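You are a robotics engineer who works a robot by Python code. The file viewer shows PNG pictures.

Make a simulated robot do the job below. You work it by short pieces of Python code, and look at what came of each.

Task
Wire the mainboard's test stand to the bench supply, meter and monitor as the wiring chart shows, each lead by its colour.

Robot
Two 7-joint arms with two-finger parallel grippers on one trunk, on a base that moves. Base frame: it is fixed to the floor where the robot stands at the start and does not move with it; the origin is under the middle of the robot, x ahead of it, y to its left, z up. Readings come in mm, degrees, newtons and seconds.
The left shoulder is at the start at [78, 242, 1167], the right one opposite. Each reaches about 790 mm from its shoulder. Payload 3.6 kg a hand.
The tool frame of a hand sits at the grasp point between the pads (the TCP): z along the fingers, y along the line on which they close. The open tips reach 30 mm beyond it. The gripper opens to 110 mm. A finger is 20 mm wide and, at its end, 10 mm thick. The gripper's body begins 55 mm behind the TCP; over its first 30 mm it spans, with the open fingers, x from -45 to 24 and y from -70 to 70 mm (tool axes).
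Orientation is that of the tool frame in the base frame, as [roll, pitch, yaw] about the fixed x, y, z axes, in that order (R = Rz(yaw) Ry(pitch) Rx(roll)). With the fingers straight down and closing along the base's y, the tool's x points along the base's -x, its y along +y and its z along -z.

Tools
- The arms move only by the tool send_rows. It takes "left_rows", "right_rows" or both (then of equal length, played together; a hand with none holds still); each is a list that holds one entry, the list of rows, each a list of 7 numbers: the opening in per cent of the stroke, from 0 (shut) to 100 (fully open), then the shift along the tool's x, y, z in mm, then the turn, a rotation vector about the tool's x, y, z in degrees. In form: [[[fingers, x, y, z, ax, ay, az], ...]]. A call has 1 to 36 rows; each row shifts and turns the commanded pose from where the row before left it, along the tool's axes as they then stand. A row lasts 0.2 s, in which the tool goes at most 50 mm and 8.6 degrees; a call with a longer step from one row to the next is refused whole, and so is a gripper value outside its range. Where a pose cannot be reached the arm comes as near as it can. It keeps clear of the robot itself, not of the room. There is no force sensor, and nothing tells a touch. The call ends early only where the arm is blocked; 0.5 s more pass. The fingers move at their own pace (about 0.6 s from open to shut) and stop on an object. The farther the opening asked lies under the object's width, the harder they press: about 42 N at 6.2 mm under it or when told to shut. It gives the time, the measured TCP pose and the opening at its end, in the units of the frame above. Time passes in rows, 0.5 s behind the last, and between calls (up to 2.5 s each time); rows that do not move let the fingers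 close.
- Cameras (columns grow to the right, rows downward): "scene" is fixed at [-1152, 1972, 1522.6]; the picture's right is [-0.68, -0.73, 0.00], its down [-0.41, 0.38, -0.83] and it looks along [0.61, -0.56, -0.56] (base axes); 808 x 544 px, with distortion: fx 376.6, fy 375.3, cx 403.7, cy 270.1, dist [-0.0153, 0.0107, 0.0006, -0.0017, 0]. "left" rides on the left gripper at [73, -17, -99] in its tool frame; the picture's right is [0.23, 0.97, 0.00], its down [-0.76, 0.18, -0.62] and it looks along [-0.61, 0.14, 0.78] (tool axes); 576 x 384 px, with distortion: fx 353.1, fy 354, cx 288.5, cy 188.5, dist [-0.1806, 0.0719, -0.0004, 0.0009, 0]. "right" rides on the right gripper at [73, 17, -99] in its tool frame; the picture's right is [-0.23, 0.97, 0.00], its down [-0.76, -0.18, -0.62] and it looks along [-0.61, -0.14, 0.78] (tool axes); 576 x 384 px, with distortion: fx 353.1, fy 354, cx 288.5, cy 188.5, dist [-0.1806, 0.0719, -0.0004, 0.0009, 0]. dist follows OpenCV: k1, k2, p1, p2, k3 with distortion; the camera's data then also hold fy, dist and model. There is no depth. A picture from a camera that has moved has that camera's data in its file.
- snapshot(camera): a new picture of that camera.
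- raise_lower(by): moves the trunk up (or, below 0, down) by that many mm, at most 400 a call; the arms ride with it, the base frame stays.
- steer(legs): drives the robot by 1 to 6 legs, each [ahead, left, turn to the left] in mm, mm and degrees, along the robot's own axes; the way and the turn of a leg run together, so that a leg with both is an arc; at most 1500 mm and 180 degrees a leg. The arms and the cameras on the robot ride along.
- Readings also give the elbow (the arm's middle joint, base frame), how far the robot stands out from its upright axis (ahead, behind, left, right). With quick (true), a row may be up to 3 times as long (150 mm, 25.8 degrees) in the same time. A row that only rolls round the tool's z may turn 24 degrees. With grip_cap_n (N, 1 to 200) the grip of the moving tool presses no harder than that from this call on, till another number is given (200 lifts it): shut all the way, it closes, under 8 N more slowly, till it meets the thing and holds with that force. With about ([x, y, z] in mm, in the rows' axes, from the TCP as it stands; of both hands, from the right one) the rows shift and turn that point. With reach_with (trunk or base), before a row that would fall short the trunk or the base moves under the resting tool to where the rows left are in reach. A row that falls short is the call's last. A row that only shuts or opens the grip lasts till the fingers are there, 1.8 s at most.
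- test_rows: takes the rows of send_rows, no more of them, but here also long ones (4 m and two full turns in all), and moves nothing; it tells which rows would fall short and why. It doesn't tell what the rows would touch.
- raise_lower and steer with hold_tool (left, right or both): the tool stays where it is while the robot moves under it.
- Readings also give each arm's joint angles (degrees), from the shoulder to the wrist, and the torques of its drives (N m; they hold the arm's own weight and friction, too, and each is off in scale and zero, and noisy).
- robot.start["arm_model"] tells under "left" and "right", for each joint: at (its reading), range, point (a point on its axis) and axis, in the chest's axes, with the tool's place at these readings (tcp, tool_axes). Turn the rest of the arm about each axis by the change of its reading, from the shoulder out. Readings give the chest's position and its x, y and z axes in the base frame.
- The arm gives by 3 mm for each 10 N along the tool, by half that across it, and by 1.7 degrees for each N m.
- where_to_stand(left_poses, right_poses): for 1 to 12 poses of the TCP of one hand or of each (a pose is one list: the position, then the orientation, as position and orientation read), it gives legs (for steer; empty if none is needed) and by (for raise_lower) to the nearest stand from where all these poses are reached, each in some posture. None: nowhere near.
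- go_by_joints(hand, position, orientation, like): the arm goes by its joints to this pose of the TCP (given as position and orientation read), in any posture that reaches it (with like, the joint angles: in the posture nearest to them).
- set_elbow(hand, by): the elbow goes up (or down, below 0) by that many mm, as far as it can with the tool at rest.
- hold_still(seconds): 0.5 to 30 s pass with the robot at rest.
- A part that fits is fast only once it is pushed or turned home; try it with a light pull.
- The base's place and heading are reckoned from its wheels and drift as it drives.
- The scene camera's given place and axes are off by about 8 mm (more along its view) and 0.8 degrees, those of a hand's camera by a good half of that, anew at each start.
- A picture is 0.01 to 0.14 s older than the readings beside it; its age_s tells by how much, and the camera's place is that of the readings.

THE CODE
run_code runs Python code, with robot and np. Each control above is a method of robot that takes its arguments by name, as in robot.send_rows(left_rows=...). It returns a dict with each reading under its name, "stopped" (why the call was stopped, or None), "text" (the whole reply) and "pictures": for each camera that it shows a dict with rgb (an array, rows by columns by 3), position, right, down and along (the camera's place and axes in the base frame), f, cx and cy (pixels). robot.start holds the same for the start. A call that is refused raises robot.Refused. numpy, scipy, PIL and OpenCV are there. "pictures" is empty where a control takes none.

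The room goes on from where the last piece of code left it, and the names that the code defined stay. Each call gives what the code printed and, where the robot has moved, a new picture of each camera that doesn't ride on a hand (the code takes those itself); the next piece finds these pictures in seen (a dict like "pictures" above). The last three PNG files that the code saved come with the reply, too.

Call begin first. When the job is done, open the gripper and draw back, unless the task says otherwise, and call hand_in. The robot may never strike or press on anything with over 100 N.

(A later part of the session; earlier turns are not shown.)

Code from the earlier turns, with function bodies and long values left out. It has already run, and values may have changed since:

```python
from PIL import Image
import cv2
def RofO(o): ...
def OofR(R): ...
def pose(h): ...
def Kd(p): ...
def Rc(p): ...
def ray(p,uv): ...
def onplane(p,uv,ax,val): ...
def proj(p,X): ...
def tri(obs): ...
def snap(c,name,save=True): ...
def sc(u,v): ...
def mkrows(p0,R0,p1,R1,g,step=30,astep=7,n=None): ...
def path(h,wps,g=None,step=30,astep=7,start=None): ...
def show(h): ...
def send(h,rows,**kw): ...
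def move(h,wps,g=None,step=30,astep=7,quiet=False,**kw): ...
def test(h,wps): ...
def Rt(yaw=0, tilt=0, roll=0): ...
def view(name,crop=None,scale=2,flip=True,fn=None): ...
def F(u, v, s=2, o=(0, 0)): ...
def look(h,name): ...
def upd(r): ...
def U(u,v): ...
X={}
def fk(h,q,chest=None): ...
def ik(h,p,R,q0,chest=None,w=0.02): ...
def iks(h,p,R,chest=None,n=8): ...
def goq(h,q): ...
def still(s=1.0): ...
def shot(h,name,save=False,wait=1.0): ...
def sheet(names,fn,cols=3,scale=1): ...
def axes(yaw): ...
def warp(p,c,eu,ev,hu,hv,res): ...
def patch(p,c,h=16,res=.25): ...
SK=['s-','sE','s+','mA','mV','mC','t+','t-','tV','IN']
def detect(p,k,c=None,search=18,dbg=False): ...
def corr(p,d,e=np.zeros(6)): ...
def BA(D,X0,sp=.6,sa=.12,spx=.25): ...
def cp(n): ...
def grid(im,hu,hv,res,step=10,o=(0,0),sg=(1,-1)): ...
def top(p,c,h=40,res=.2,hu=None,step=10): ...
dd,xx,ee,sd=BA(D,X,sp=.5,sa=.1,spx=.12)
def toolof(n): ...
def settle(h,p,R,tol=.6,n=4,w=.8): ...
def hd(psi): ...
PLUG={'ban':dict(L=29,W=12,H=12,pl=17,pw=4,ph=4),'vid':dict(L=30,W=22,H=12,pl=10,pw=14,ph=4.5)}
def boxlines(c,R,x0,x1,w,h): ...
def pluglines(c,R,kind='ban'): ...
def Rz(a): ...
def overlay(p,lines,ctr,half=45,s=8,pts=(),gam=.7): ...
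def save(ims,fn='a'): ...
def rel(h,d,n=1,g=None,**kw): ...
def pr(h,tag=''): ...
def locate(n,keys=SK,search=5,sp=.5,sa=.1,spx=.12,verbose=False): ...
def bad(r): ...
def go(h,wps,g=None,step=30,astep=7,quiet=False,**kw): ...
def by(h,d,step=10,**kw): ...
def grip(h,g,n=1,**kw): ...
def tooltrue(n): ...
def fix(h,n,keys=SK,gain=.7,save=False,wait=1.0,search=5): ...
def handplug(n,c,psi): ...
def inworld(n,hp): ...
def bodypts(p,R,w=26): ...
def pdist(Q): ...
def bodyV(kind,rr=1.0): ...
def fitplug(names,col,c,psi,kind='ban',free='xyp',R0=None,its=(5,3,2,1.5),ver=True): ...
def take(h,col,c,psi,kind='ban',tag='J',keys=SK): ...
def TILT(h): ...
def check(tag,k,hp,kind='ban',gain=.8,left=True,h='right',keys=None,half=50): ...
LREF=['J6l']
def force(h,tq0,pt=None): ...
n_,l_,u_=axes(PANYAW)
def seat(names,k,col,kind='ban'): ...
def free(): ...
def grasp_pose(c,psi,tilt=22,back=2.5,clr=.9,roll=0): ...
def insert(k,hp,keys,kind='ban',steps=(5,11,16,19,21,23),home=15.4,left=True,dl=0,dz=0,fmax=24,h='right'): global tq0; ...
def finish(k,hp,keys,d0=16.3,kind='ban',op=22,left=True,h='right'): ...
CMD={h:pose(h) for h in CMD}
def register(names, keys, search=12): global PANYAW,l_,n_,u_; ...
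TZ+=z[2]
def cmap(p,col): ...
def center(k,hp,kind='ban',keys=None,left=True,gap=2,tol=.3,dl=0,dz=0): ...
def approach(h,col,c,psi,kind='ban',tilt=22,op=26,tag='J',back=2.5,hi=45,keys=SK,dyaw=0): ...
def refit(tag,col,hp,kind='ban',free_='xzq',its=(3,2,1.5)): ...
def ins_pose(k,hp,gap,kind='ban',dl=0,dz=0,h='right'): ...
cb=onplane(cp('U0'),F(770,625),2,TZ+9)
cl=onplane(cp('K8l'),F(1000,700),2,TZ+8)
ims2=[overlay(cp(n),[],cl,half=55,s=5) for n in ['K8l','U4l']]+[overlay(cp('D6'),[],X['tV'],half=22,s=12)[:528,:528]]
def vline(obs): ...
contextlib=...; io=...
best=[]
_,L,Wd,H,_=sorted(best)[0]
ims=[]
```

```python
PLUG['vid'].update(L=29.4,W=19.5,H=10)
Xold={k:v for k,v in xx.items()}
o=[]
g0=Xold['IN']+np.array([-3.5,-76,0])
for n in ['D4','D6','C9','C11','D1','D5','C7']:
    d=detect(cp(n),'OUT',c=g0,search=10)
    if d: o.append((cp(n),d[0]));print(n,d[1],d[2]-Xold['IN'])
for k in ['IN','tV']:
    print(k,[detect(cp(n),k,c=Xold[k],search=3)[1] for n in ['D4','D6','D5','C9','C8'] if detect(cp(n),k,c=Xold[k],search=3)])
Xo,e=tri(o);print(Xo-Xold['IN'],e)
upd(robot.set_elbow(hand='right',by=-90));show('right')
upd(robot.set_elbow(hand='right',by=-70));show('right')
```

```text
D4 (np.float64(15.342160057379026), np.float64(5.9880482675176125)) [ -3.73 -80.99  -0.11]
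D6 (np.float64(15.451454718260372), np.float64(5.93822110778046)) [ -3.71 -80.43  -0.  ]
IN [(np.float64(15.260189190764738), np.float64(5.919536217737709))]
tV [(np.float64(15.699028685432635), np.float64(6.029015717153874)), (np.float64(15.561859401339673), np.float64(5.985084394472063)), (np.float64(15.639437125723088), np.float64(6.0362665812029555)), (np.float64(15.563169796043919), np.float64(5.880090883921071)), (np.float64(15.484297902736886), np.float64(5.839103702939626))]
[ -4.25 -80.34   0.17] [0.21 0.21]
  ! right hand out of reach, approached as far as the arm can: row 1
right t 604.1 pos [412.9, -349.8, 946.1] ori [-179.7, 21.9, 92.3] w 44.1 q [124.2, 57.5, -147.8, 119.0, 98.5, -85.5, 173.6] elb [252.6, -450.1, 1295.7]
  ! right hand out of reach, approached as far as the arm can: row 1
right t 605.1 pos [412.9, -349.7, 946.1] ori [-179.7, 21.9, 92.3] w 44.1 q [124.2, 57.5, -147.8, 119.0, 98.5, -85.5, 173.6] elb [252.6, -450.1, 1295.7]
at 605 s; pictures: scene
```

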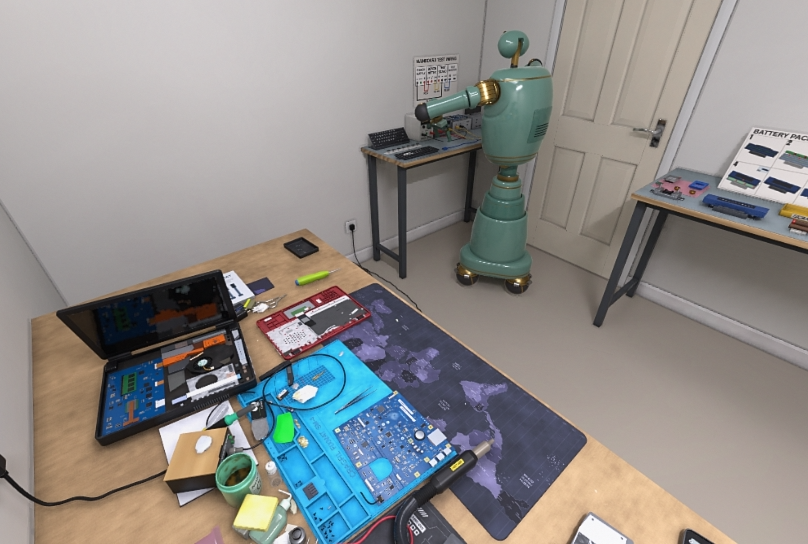

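```python
X['OUT']=X['IN']+np.array([-3.8,-80.5,0]);SK.append('OUT')
CMD['right']=pose('right')
go('right',[([440,-360,960],Rt(-40,18))])
for i in range(2): upd(robot.set_elbow(hand='right',by=-95));show('right')
gp,gR=grasp_pose([419.3,-362.7,0],-92.5,15)
for p in [gp,gp+[0,0,40]]:
    for q,m in iks('right',p,gR,n=12): print(q.round(),round(m),fk('right',q)[2][3].round())
```

```text
d [-0.3  0.1  0.1] right t 607.4 pos [439.7, -359.9, 960.1] ori [179.8, 18.3, 139.6] w 44.1 q [123.9, 70.3, -143.7, 119.7, 84.4, -73.5, 116.7] elb [197.7, -487.3, 1278.5]
right t 609.5 pos [439.3, -360.1, 960.1] ori [179.7, 18.3, 139.6] w 44.1 q [54.8, 75.9, -64.0, 119.5, 85.9, -96.4, 114.6] elb [163.5, -491.9, 1183.1]
right t 610.9 pos [439.5, -359.9, 960.0] ori [179.7, 18.1, 139.6] w 44.1 q [19.7, 60.4, -17.4, 119.8, 87.4, -120.0, 113.1] elb [145.5, -465.0, 1094.5]
[  81.   66. -105.  108. -143.   91.  -65.] 21 [ 224. -471. 1196.]
[  16.   38.  -11.  108.  147.  148. -132.] 16 [ 152. -385. 1002.]
[  24.  -10.   29.  108.   23. -141.  107.] 13 [ 198. -159.  954.]
[110. -16. 144. 108. -86. -28.  17.] 3 [ 380. -126. 1291.]
[  58.   66.  -76.  108.   90. -103.  170.] 2 [ 203. -471. 1154.]
[  87.   69. -105.  112. -142.   98.  -68.] 22 [ 216. -477. 1212.]
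[  22.   47.  -17.  112.  153.  153. -129.] 11 [ 165. -418. 1037.]
[  31.  -15.   34.  112.   15. -145.  100.] 8 [ 230. -132.  975.]
[117. -17. 144. 112. -93. -28.  21.] 3 [ 371. -124. 1328.]
[  73.   69.  -88.  112.   97. -104.  172.] 0 [ 206. -478. 1188.]
at 611 s; pictures: scene
```

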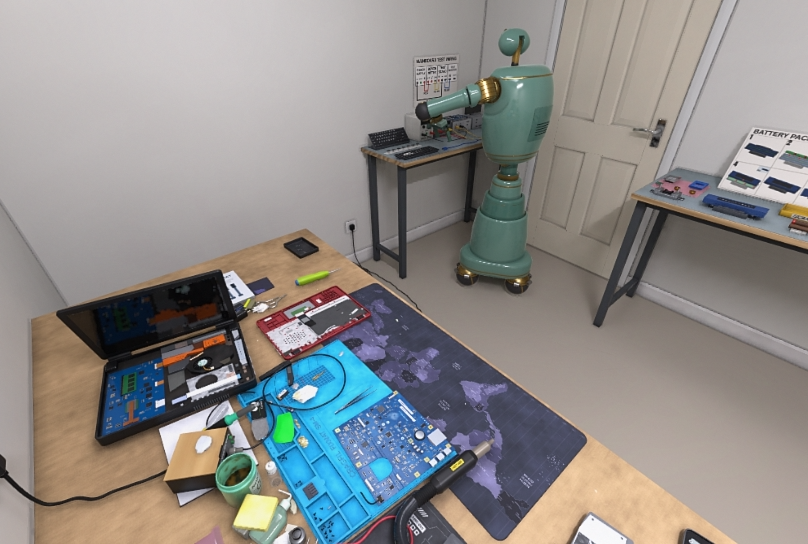

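```python
upd(robot.set_elbow(hand='right',by=40));show('right')
CMD['right']=pose('right')
gp,gR=grasp_pose([419.3,-362.7,0],-83.5,17)
test('right',[(gp+[0,0,40],gR),(gp,gR)])
go('right',[(gp+[0,0,45],gR)],g=36);fix('right','V9',free())
c,psi,R=fitplug(['V9'],'blue',[419.3,-362.7,TZ+5],-92.5,'vid',its=(7,5,3,2))
c,psi,hp=approach('right','blue',c,psi,'vid',tilt=17,op=36,tag='V',keys=free(),hi=35,dyaw=9)
```

```text
right t 611.8 pos [439.8, -360.0, 960.0] ori [179.9, 18.3, 139.7] w 44.1 q [27.8, 68.1, -30.4, 119.9, 86.8, -110.4, 114.0] elb [151.4, -478.6, 1128.9]
every row is in reach
  d [-0.32 -0.8  -0.42] right t 613.6 pos [417.7, -352.3, 927.7] ori [180.0, 16.8, 96.5] w 39.2 q [36.3, 63.9, -41.6, 116.6, 97.6, -127.5, 168.6] elb [181.2, -467.7, 1109.3]
  true-cmd [-0.43 -0.75 -1.79] [0.31 0.06 0.05]
plug [ 419.02 -362.89  855.6 ] psi -92.7 pitch up 0.0 roll 0.0 n 102 med 0.07 grow 0.01
panel clearance 187.9
  d [-0.08 -1.91  2.28] right t 615.4 pos [417.7, -353.6, 905.4] ori [-179.9, 16.9, 96.6] w 39.2 q [34.4, 63.4, -41.6, 115.8, 94.1, -124.9, 166.8] elb [177.4, -467.9, 1097.2]
  true-cmd [ 0.31 -0.67 -0.33] [0.22 0.03 0.23]
plug [ 419.39 -363.41  855.6 ] psi -92.7 pitch up 0.0 roll 0.0 n 106 med 0.09 grow 0.02
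  true-cmd [-0.46  0.6  -0.71] [0.27 0.08 0.23]
plug [ 417.64 -363.53  855.6 ] psi -92.8 pitch up 0.0 roll 0.0 n 109 med 0.13 grow -0.04
  d [ 0.68 -0.97  0.28] right t 619.8 pos [417.1, -353.3, 883.4] ori [-179.9, 16.7, 96.2] w 39.2 q [32.3, 62.0, -41.8, 113.9, 89.8, -121.6, 164.9] elb [174.0, -463.6, 1082.7]
  true-cmd [ 1.01 -0.65 -0.47] [ 0.24  0.02 -0.23]
plug [ 419.26 -363.78  855.6 ] psi -92.3 pitch up 0.0 roll 0.0 n 112 med 0.15 grow -0.11
in hand [-2.67  0.69 29.05]
at 621 s; pictures: scene, V2.png
```

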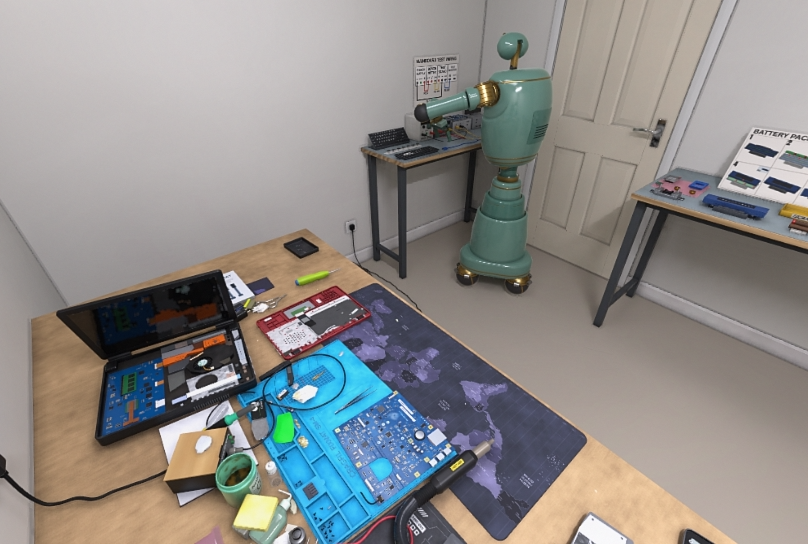

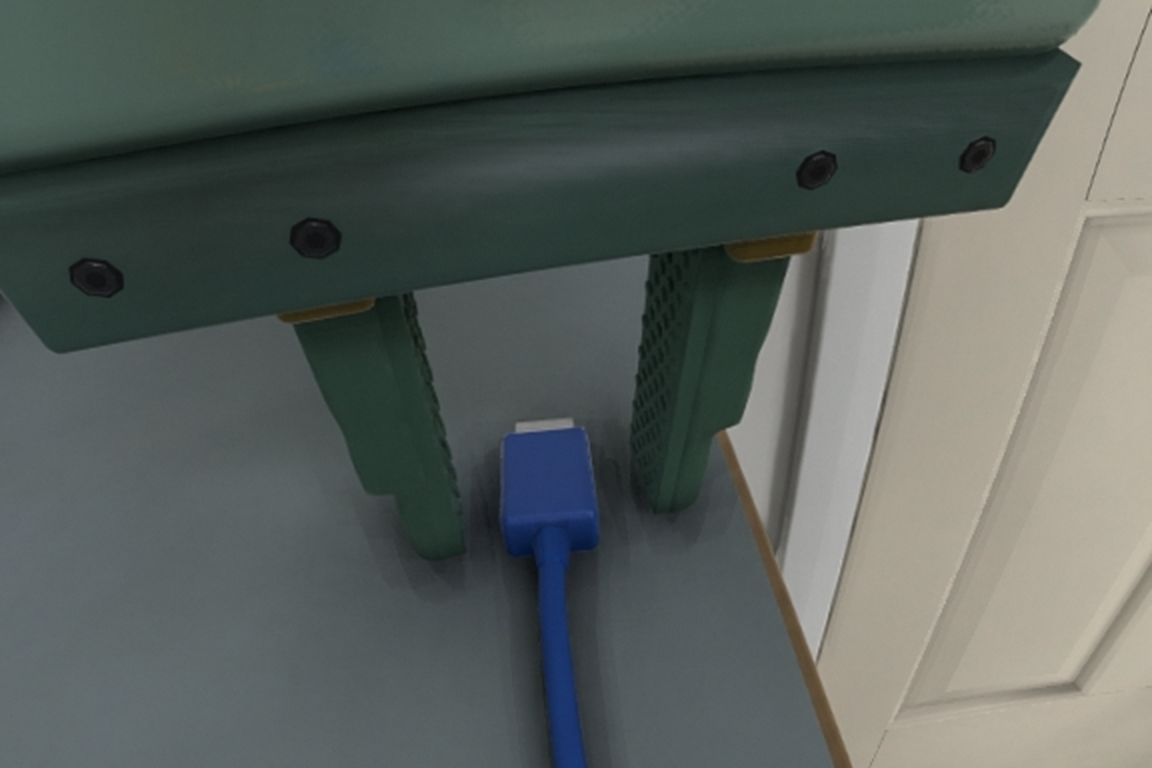

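```python
hp=take('right','blue',c,psi,'vid',tag='V',keys=free());hp=(hp[0]+[0,.4,0],hp[1])
go('left',[([480,150,1040],Rt(-92,30))],step=25)
go('right',[([425,-345,960],Rt(-65,17)),([435,-340,1020],Rt(-50,17))],step=12,astep=4)
fix('right','V5',free());fix('left','V5l',free(),save=True,wait=0)
save([overlay(cp(n),pluglines(*inworld(n,hp),'vid'),inworld(n,hp)[0],half=50) for n in ['V4','V5']])
```

```text
true-cmd [ 0.76 -0.49 -0.36] [ 0.21  0.02 -0.2 ]
plug [ 419.24 -363.84  855.6 ] psi -92.6 pitch up 0.0 roll 0.0 n 112 med 0.15 grow -0.21
in hand [-2.73  0.67 29.07]
grip 18.7
 622.9 [417.6, -353.0, 884.5] [179.8, 17.1, 96.0] w 18.7 chest [66.1, 44.8, 1224.6] tq [9.99, 8.9, 5.26, 1.66, -0.27, -0.31, 0.12]
  d [ 0.   -0.03  3.66] right t 624.1 pos [416.8, -352.6, 916.6] ori [179.8, 17.1, 96.0] w 18.7 q [36.0, 64.5, -42.2, 117.2, 96.4, -126.4, 169.1] elb [176.8, -470.4, 1101.3]
  true-cmd [0.05 0.58 0.32] [-0.12 -0.26 -0.02]
  d [ 1.  -1.2  0.8] left t 626.6 pos [481.0, 148.8, 1040.8] ori [180.0, 29.9, 87.8] w 109.9 q [83.7, 44.0, -76.6, 107.6, 122.2, -84.4, -7.2] elb [326.8, 482.9, 1174.5]
  d [2.1 0.4 2.1] right t 629.1 pos [437.1, -339.6, 1022.1] ori [179.8, 17.0, 129.8] w 18.7 q [46.7, 68.6, -36.0, 124.6, 111.2, -133.0, 141.1] elb [183.6, -479.6, 1139.3]
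V5 ['tV', 'IN'] e [ 1.35  0.55 -0.25  0.09 -0.04  0.09] res px 0.07
  true-cmd [ 1.35  1.24 -0.11] [ 0.16 -0.24 -0.04]
V5l ['sE'] e [ 0.62  0.83 -0.07  0.04 -0.03  0.08] res px 0.01
  true-cmd [ 0.7  -1.78  1.37] [ 0.21  0.05 -0.22]
at 630 s; pictures: scene, V5l.png, a.png
```

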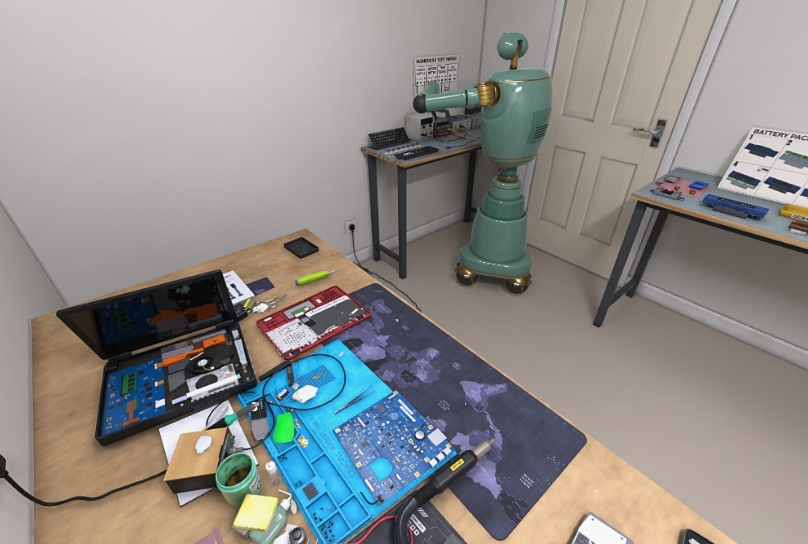

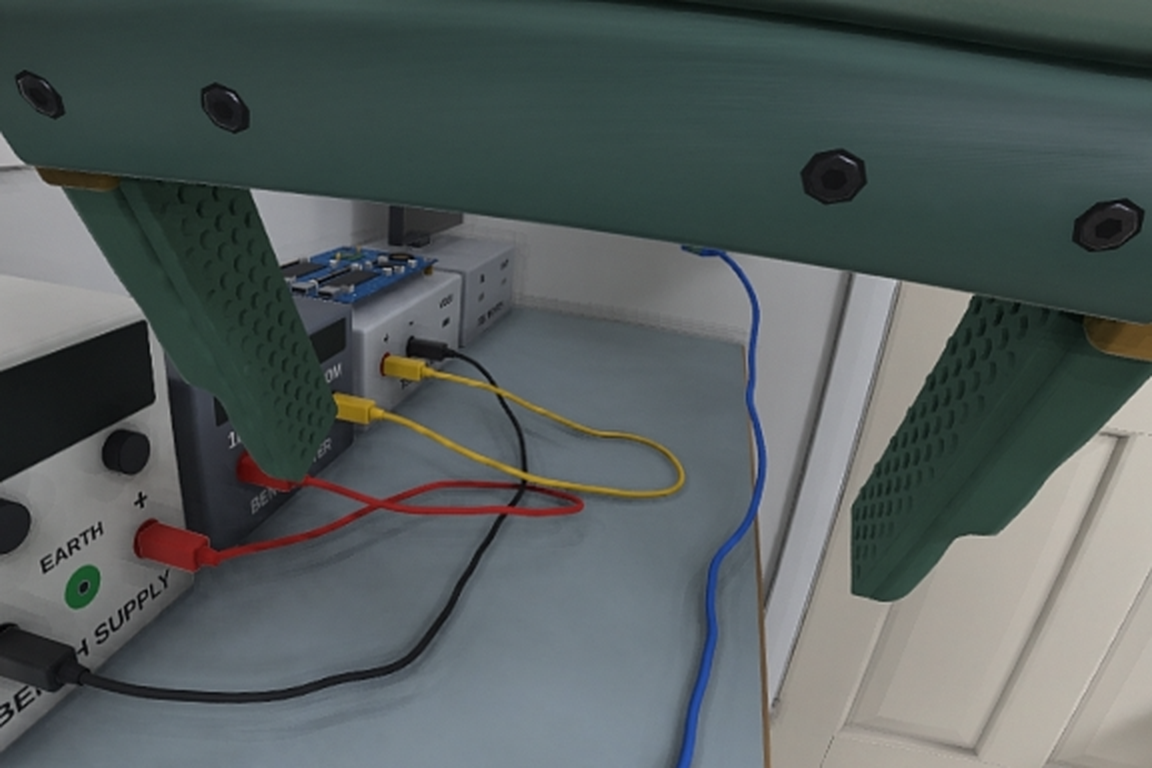

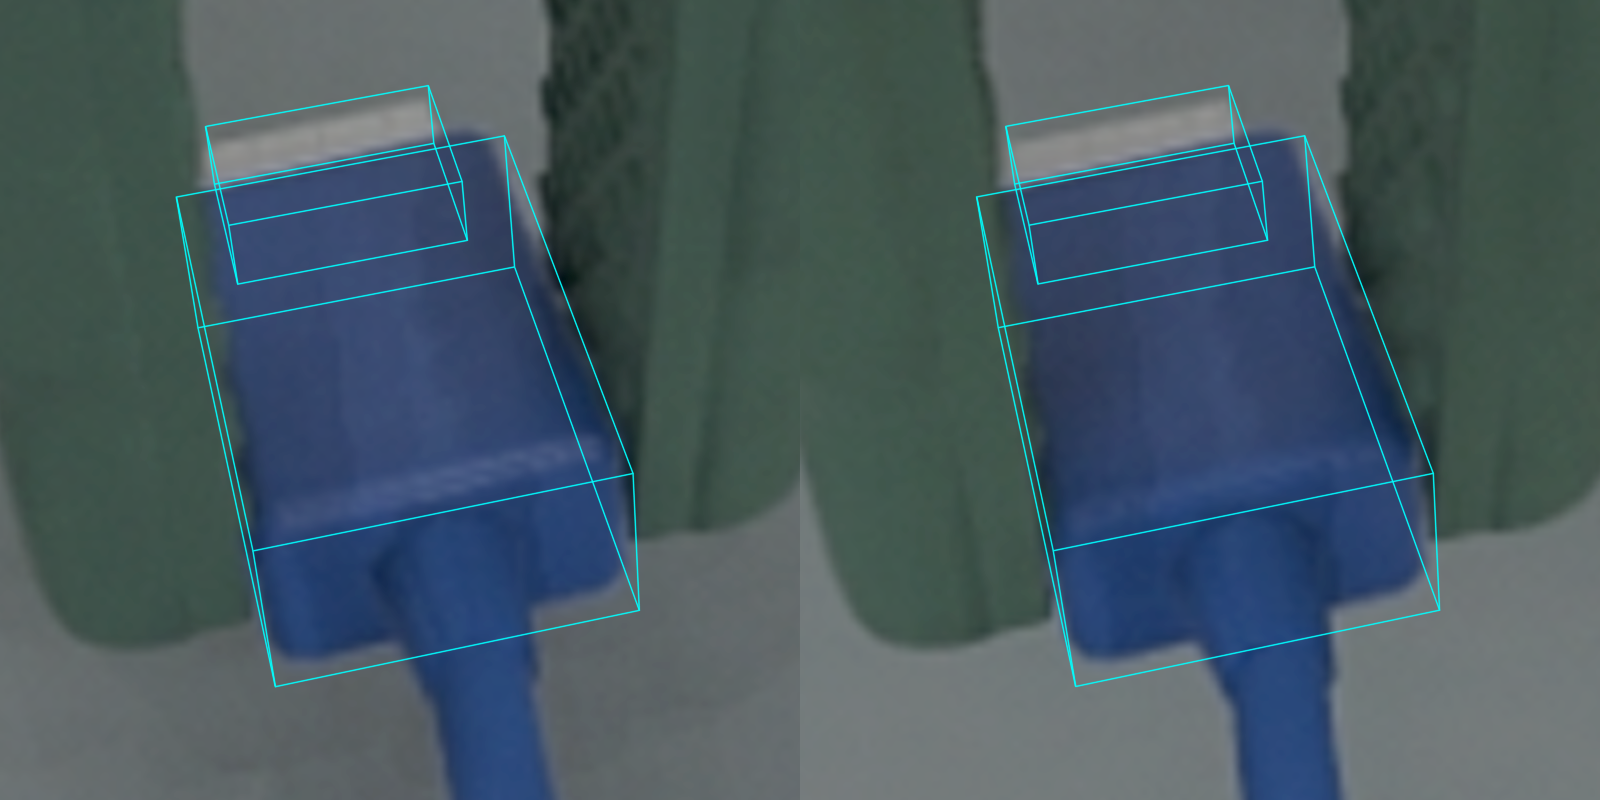

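```python
PLUG['vid'].update(L=29,W=19)
ip,iR=ins_pose('tV',hp,15,'vid')
go('right',[([520,-350,1000],Rt(-25,17)),(ip+[-25,0,25],iR),(ip,iR)],step=12,astep=4)
go('left',[([550,30,1020],Rt(-88,36)),([560,-110,980],Rt(-88,36))],step=20)
fix('left','V6l',free(),save=True);LREF[0]='V6l'
check('V6','tV',hp,'vid',keys=free(),half=55);hp2=refit('V6','blue',hp,'vid');print(hp2[0])
```

```text
d [-1.64 -2.53 -0.43] right t 634.3 pos [609.5, -340.1, 920.8] ori [180.0, 16.7, 177.5] w 18.7 q [48.0, 37.3, -26.1, 77.4, 76.2, -107.5, 48.8] elb [272.4, -378.7, 1050.0]
  d [-3.4 -0.2 -0.6] left t 637.8 pos [556.6, -110.2, 979.4] ori [179.9, 35.9, 91.7] w 109.9 q [78.8, -4.5, -77.0, 56.5, 106.4, -71.6, -14.4] elb [381.6, 233.4, 1136.0]
V6l ['tV'] e [ 0.37  0.18 -0.14  0.02 -0.01  0.04] res px 0.01
  true-cmd [-2.1  -0.33 -2.13] [ 0.04 -0.22 -0.14]
V6 ['IN', 'OUT'] e [-0.45  1.74  0.38 -0.07  0.    0.01] res px 0.06
  true-cmd [-2.33 -0.14 -0.73] [-0.12  0.11  0.05]
tip depth -17.37 left -0.28 up -0.79 | cmd -16.88 -0.21 -0.61
 639.8 [610.4, -340.1, 922.4] [180.0, 16.7, 177.5] w 18.7 chest [66.2, 44.6, 1224.8] tq [15.7, 6.45, 4.13, 3.48, -0.07, 0.08, 0.12]
plug [ 622.24 -337.88  892.43] psi -2.6 pitch up -1.2 roll -0.1 n 20 med 0.15 grow 0.51
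shift [ 2.4   0.   -1.05]
[-4.72  0.51 30.76]
at 640 s; pictures: scene, V6l.png, a.png
```

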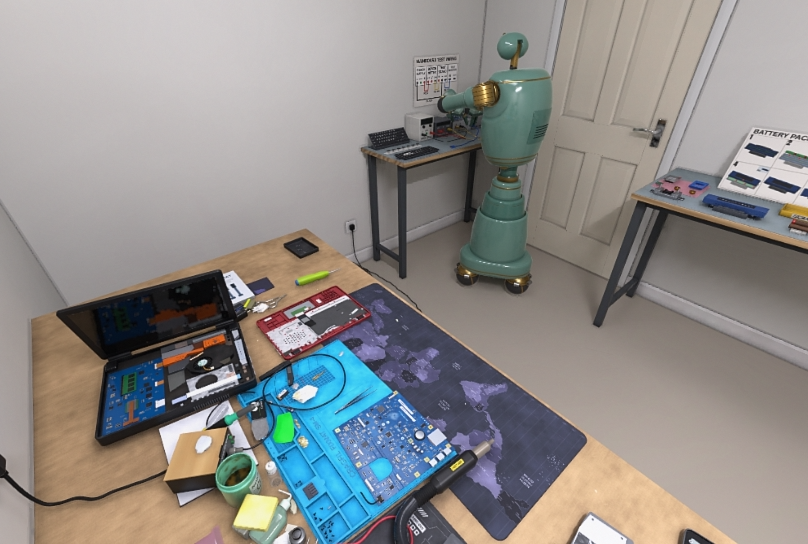

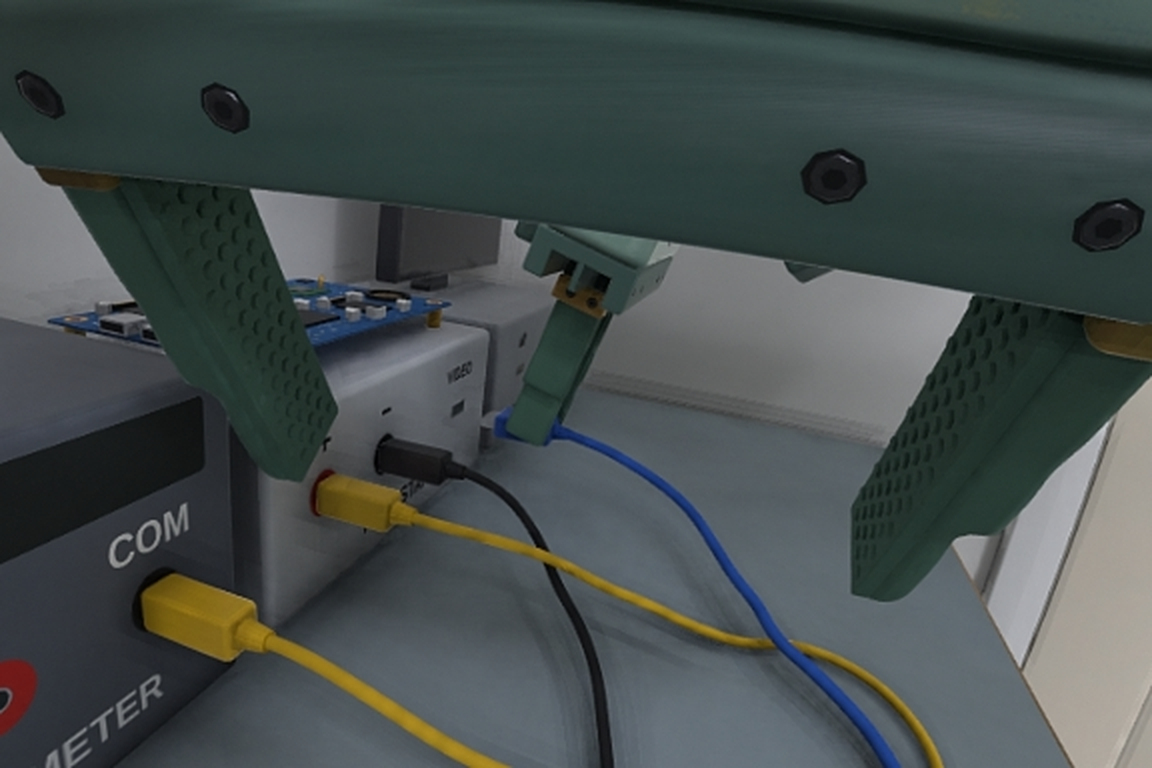

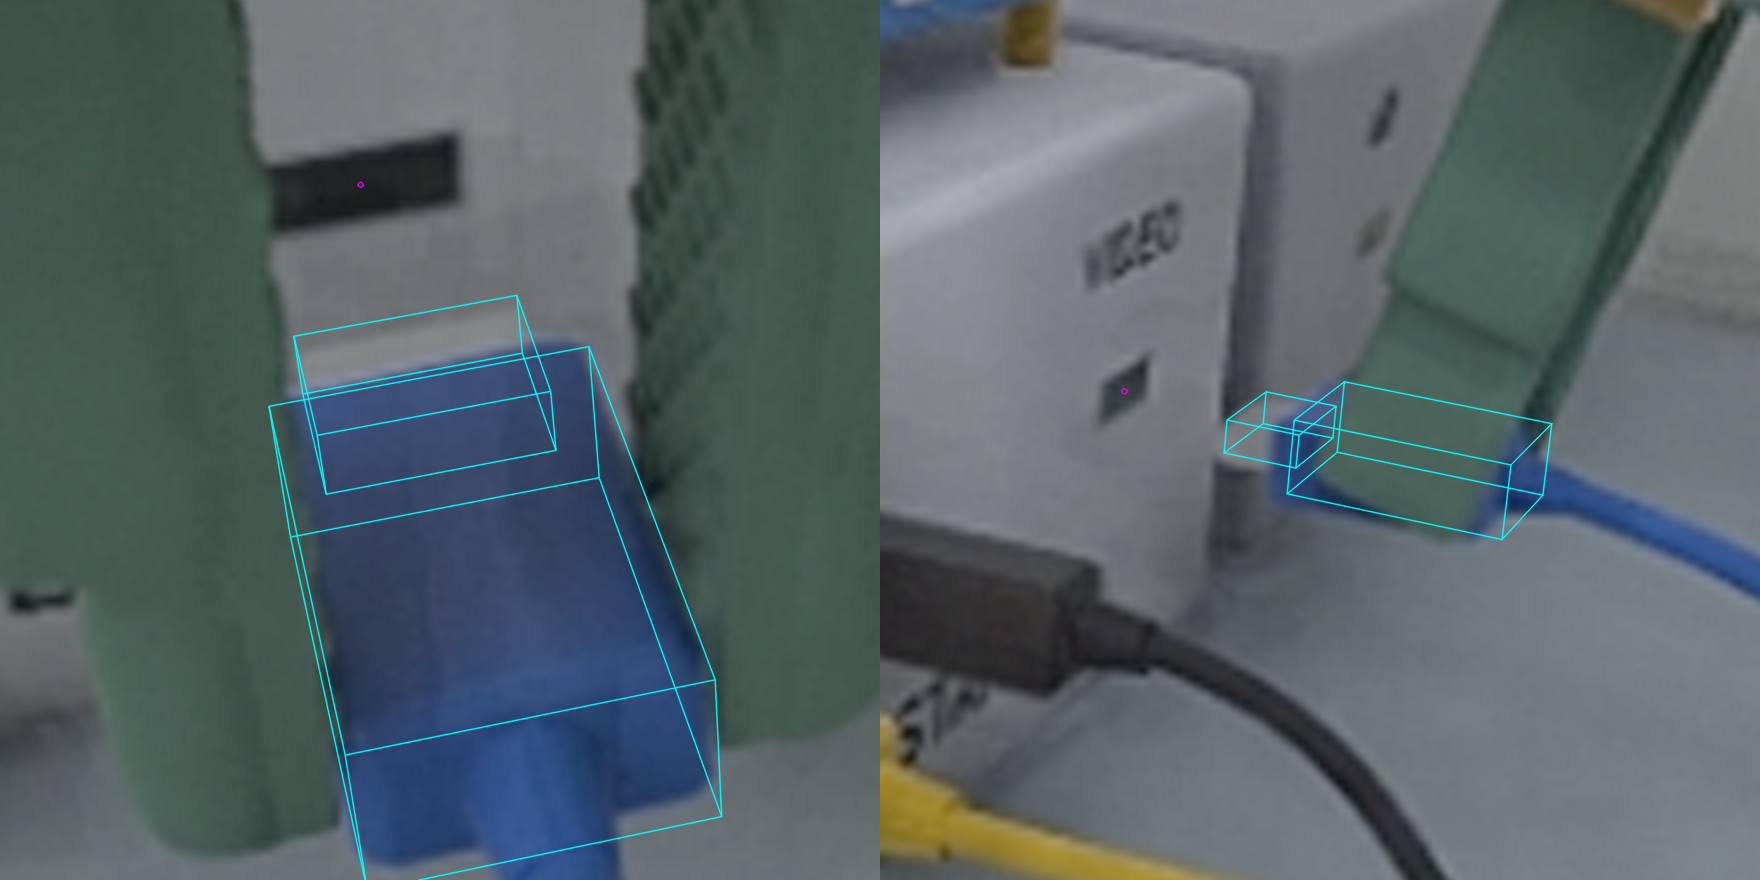

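```python
cc,R=inworld('V6',hp2)
c2,_,R2=fitplug(['V6','V6l'],'blue',cc,0,'vid',free='xzq',R0=R,its=(2,1.5))
t,T=tooltrue('V6');hp3=(T.T@(c2-t),T.T@R2);print(hp3[0],hp2[0])
save([overlay(cp(n),pluglines(c2,R2,'vid'),c2+[10,0,0],half=55) for n in ['V6','V6l']],'b')
hp=((hp2[0]+hp3[0])/2,Rt(0,17.6).T)
ip,iR=ins_pose('IN',hp,8,'vid')
go('right',[(ip+[-12,40,0],iR),(ip+[-6,0,0],iR),(ip,iR)],step=10)
check('V7','IN',hp,'vid',half=55);view('V7')
```

```text
plug [ 622.4  -337.88  892.06] psi -2.6 pitch up 2.7 roll -0.1 n 106 med 0.24 grow 0.39
[-4.77  0.52 31.17] [-4.72  0.51 30.76]
  d [0.97 0.34 1.08] right t 642.7 pos [611.6, -439.3, 923.2] ori [-179.9, 17.4, 177.4] w 18.7 q [50.8, 42.2, -21.6, 63.6, 76.9, -100.2, 30.3] elb [269.4, -398.6, 1075.2]
V7 ['tV', 'OUT'] e [ 0.11  0.75 -0.53  0.09  0.01 -0.01] res px 0.02
  true-cmd [0.92 0.7  0.07] [-0.02  0.23  0.03]
tip depth -7.22 left 0.75 up -0.08 | cmd -7.34 0.60 -0.01
 643.7 [611.1, -439.8, 923.1] [-179.9, 17.4, 177.4] w 18.7 chest [66.2, 44.6, 1224.8] tq [15.58, 8.14, 3.83, 3.5, -0.02, 0.12, 0.11]
at 644 s; pictures: scene, b.png, a.png, V7.png
```

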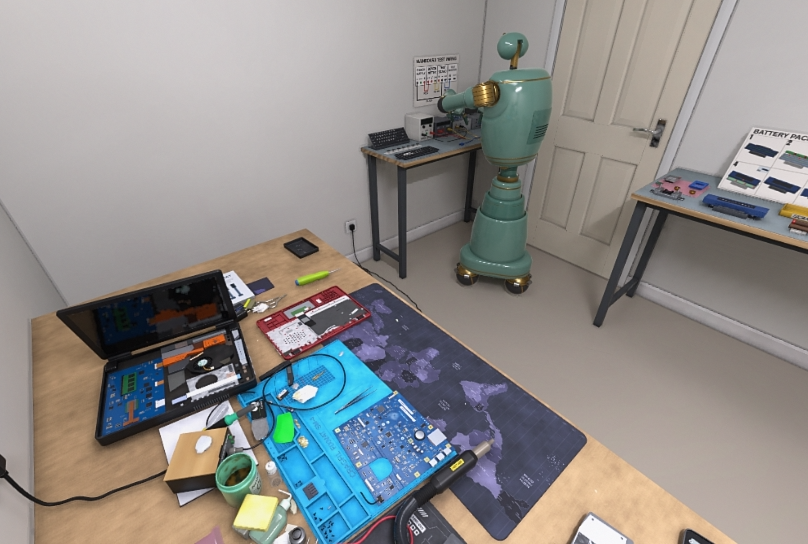

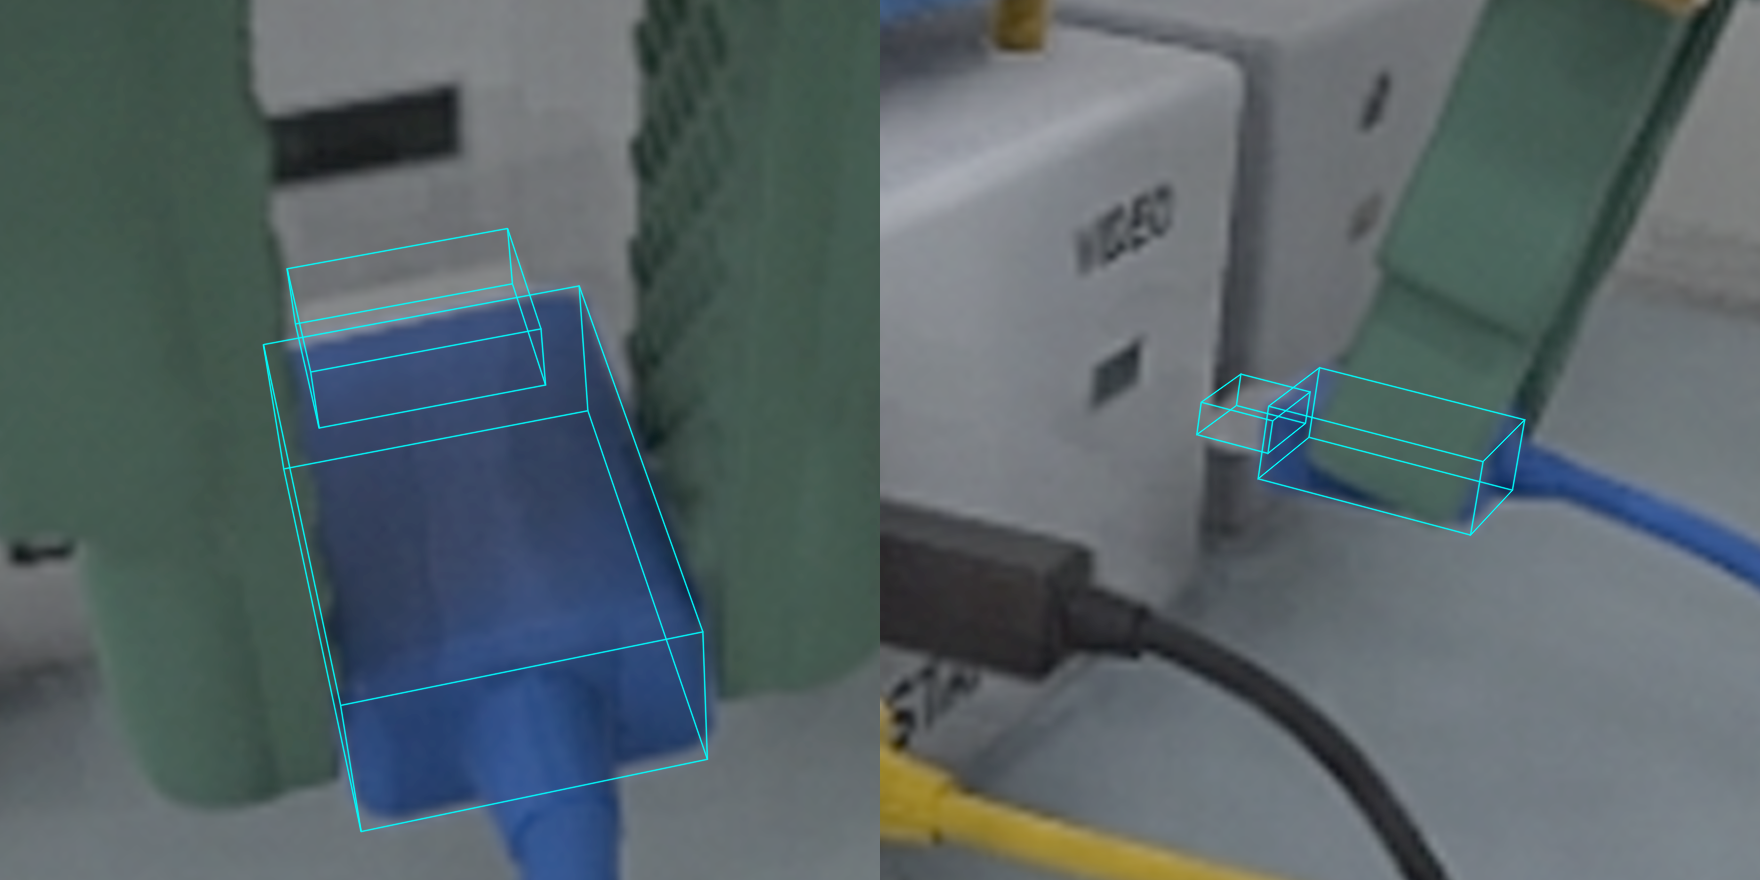

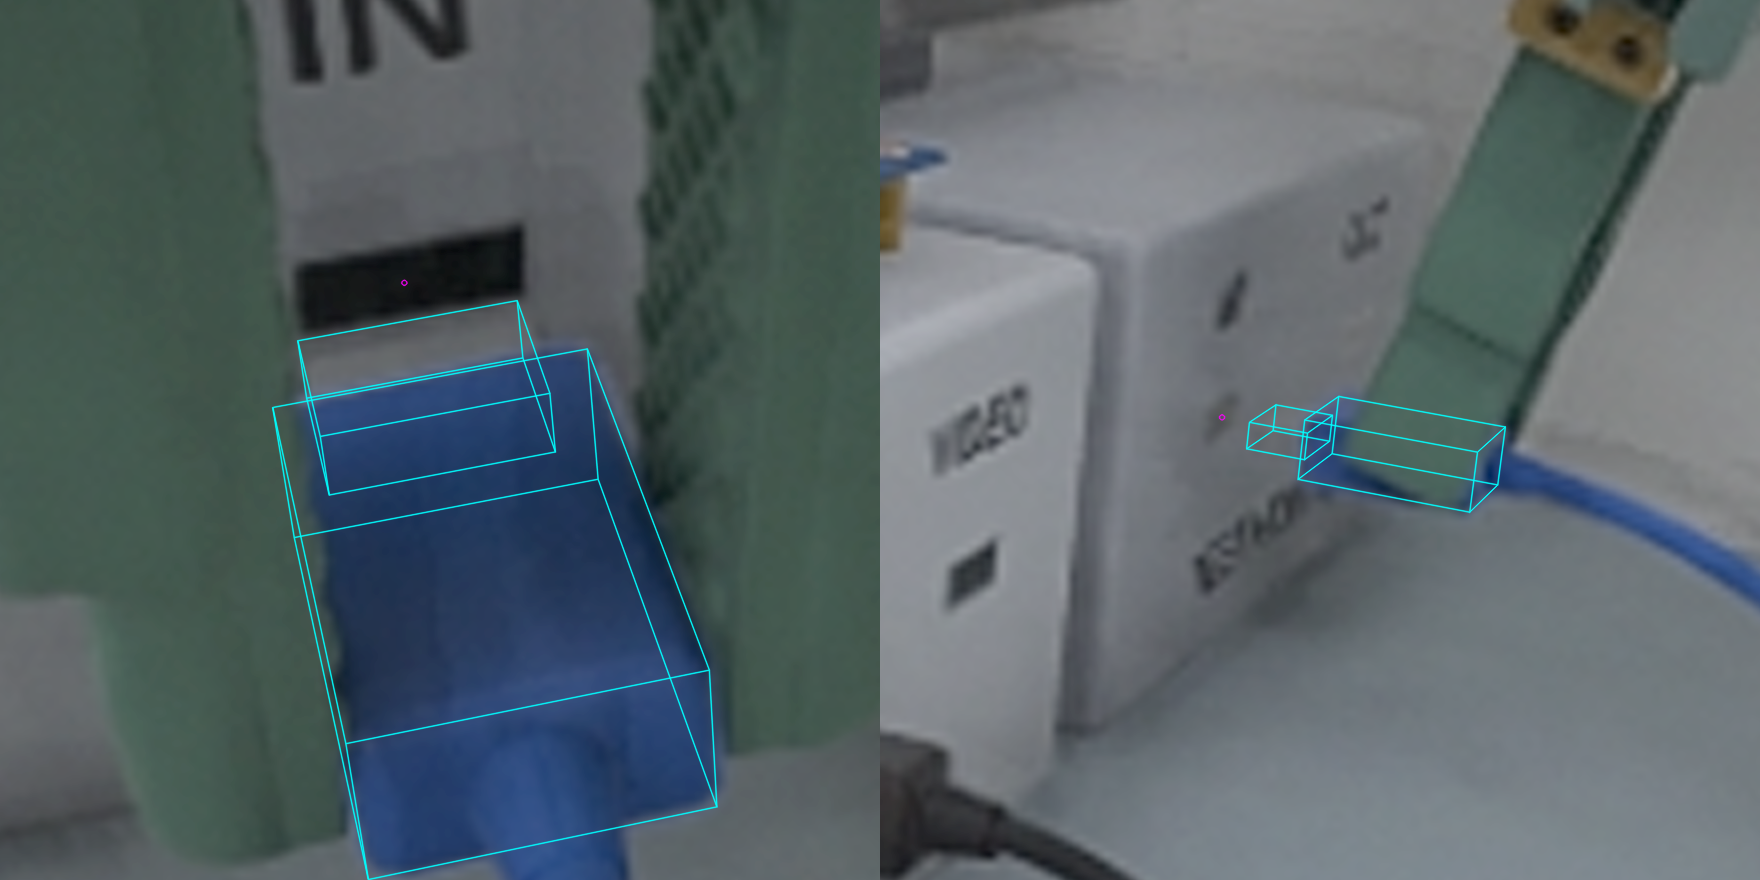

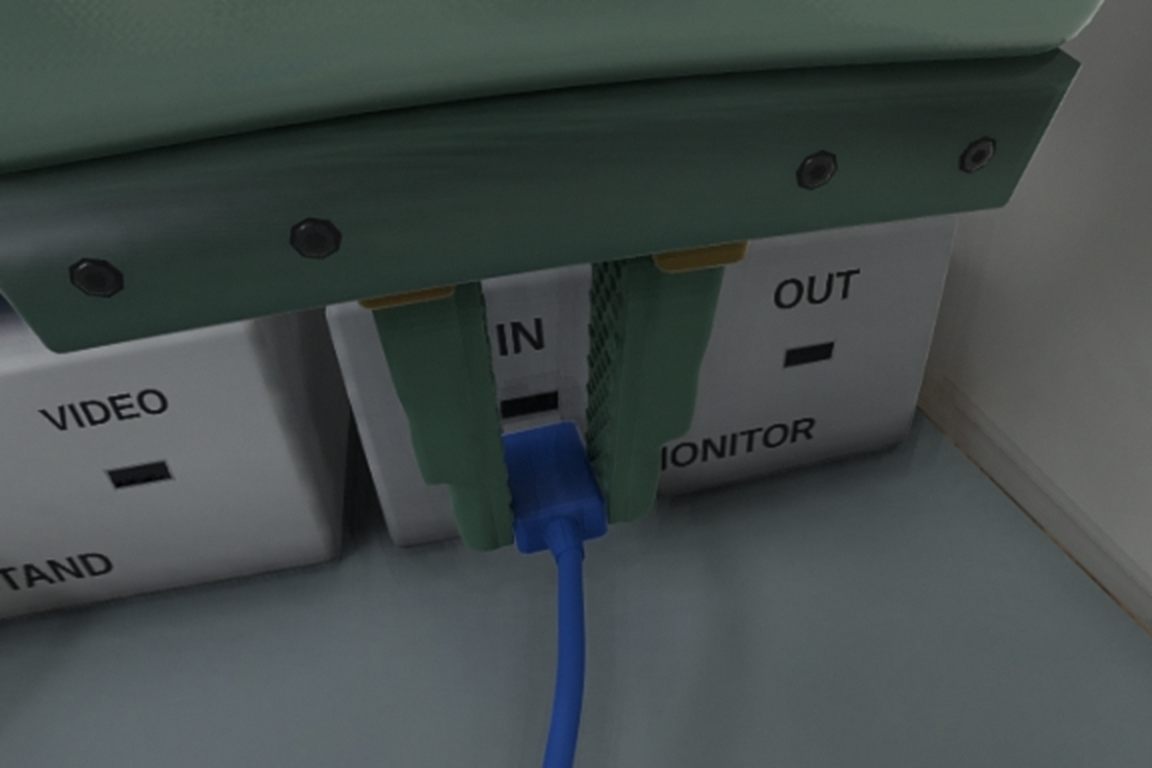

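```python
def slotoff(n,k):
    im=warp(cp(n),X[k],-l_,-u_,11,6,.1).astype(float).mean(2);pr_=im[45:65].mean(0);lo=pr_[70:150].mean()
    xs=np.arange(-11,11.01,.1)
    def edge(seg,x):
        hi=seg.max();i=np.argmax(seg>(hi+lo)/2);return x[i]
    r=edge(pr_[160:200],xs[160:200]);l=edge(pr_[60:22:-1],xs[60:22:-1])
    pv=im[:,70:150].mean(1);ys=np.arange(-6,6.01,.1);t=edge(pv[55:10:-1],ys[55:10:-1])
    print('slot left edge %.2f right edge %.2f top %.2f'%(l,r,t));return (l+r)/2,t
o,t=slotoff('V7','IN');X['IN']=X['IN']-l_*o
hp=(np.array([hp[0][0],.37,hp[0][2]])+Rt(0,17.6).T@[0,0,.2],hp[1])
center('IN',hp,'vid',gap=1.8,tol=.3);slotoff('CE','IN')
```

```text
slot left edge -7.10 right edge 8.10 top -3.00
CE ['tV', 'OUT'] e [ 0.49 -0.46 -1.21  0.    0.02 -0.03] res px 0.01
  true-cmd [ 0.02 -0.74 -0.17] [-0.05  0.07 -0.05]
tip depth -1.78 left -0.80 up -0.21 | cmd -1.77 -0.62 -0.15
 645.8 [616.5, -441.8, 922.1] [-179.9, 17.4, 177.4] w 18.7 chest [66.2, 44.6, 1224.8] tq [15.87, 7.86, 3.59, 3.62, 0.0, 0.11, 0.13]
CE ['tV', 'OUT'] e [ 0.51 -0.53 -1.2   0.    0.02 -0.04] res px 0.01
  true-cmd [ 0.02 -0.74 -0.17] [-0.03  0.03 -0.03]
tip depth -1.76 left -0.77 up -0.19 | cmd -1.77 -0.61 -0.15
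 647.0 [616.5, -441.8, 922.2] [-179.9, 17.4, 177.4] w 18.7 chest [66.2, 44.6, 1224.8] tq [15.92, 7.78, 3.56, 3.69, 0.0, 0.13, 0.11]
CE ['tV', 'OUT'] e [ 0.19  0.27  0.06  0.06 -0.01 -0.02] res px 0.01
  true-cmd [0.52 0.26 1.12] [0.04 0.1  0.07]
tip depth -1.34 left 0.35 up 1.05 | cmd -1.42 0.26 0.86
 648.5 [618.6, -440.9, 923.2] [-179.9, 17.4, 177.4] w 18.7 chest [66.2, 44.6, 1224.8] tq [15.85, 7.81, 3.53, 3.59, 0.0, 0.11, 0.12]
CE ['tV', 'OUT'] e [ 0.78  0.5  -0.7   0.04  0.    0.01] res px 0.01
  true-cmd [ 0.01 -0.04 -0.74] [-0.02  0.09 -0.03]
tip depth -1.83 left -0.07 up -0.80 | cmd -1.81 -0.04 -0.62
 650.2 [616.2, -441.1, 923.3] [-179.9, 17.4, 177.4] w 18.7 chest [66.2, 44.6, 1224.8] tq [15.8, 7.73, 3.66, 3.6, -0.01, 0.14, 0.11]
slot left edge -7.10 right edge 7.70 top -2.80
at 651 s; pictures: scene, a.png
```

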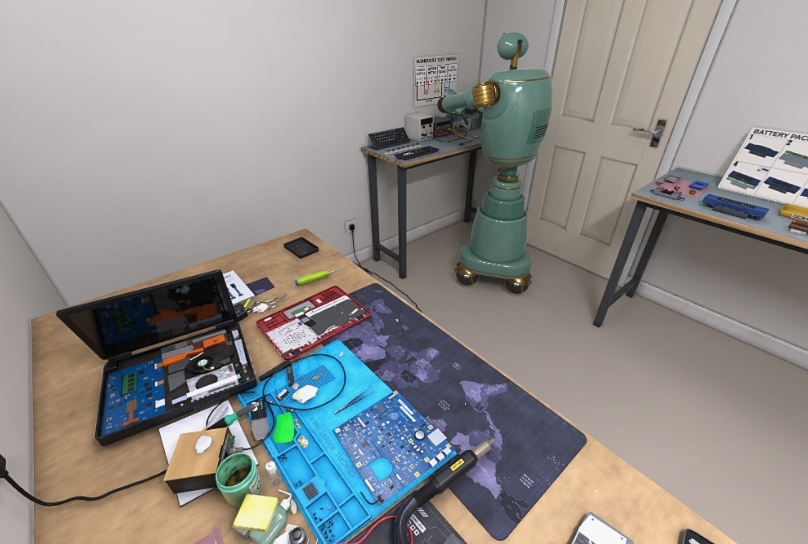

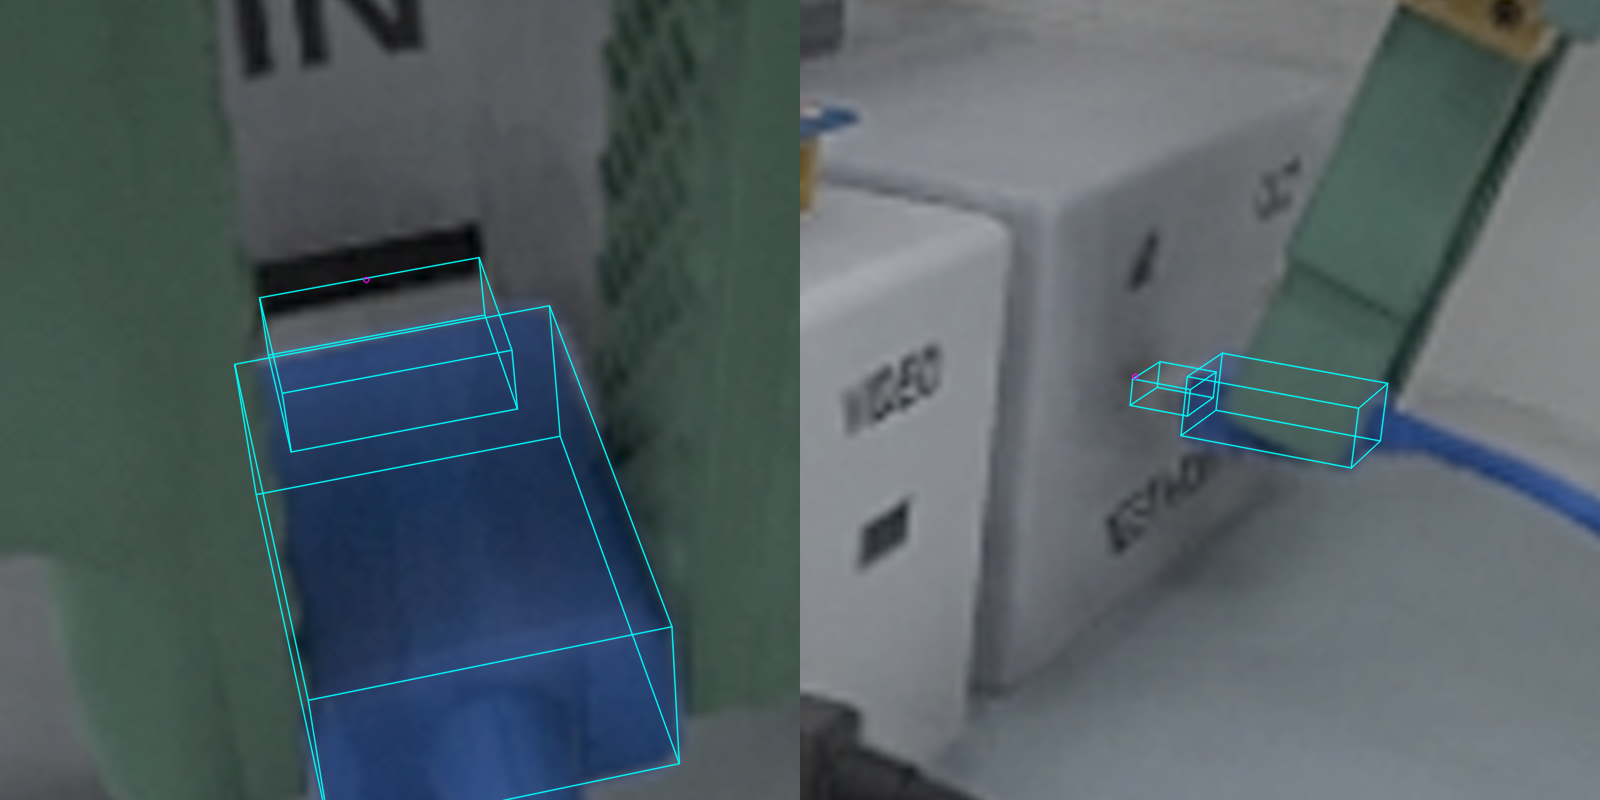

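```python
r=insert('IN',hp,None,'vid',steps=(4,8,12,14,16,18),home=8.5,fmax=26)
```

```text
IN0 ['tV', 'OUT'] e [-0.16  0.2  -0.27  0.02  0.01  0.  ] res px 0.01
  true-cmd [-0.49  0.31  0.07] [-0.05  0.17  0.01]
tip depth 3.42 left 0.27 up -0.04 | cmd 4.00 0.00 0.00
 653.2 [622.5, -440.4, 923.9] [-179.9, 17.1, 177.5] w 18.7 chest [65.7, 44.5, 1224.8] tq [18.1, 6.79, 3.91, 4.47, 0.15, 0.88, 0.1]
F [4.24 0.09 0.94]
IN1 ['tV', 'OUT'] e [ 1.11  0.23  0.55 -0.03 -0.05  0.04] res px 0.01
  true-cmd [-2.08  0.09  0.19] [-0.    0.4   0.07]
tip depth 5.72 left 0.03 up -0.08 | cmd 8.00 0.00 0.00
 655.4 [624.9, -440.0, 923.9] [-179.9, 16.8, 177.4] w 18.7 chest [65.5, 45.7, 1226.7] tq [18.83, 6.16, 3.92, 4.63, -0.04, 1.52, 0.14]
F [ 9.56 -1.08 -0.99]
IN2 ['tV', 'OUT'] e [ 0.03 -0.13 -0.39  0.02  0.01 -0.03] res px 0.01
  true-cmd [-1.93  0.19  0.18] [-0.07  0.51 -0.01]
tip depth 9.81 left 0.05 up -0.16 | cmd 12.00 -0.00 0.00
 657.5 [629.5, -440.9, 923.0] [-179.8, 16.8, 177.4] w 18.7 chest [65.9, 45.4, 1226.7] tq [19.55, 5.6, 4.0, 5.33, 0.28, 1.5, 0.09]
F [8.07 0.61 1.05]
IN3 ['tV', 'OUT'] e [-0.07 -0.04 -0.28 -0.02  0.01  0.01] res px 0.01
  true-cmd [-3.63  0.46  0.22] [-0.16  0.57 -0.07]
tip depth 10.07 left 0.15 up -0.16 | cmd 14.00 -0.00 0.00
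 659.1 [629.8, -440.9, 923.1] [-179.8, 16.7, 177.4] w 18.7 chest [65.4, 45.5, 1226.7] tq [20.73, 5.35, 4.19, 5.82, 0.23, 2.01, 0.1]
F [11.37  0.03  1.12]
HOME
at 659 s; pictures: scene, a.png
```

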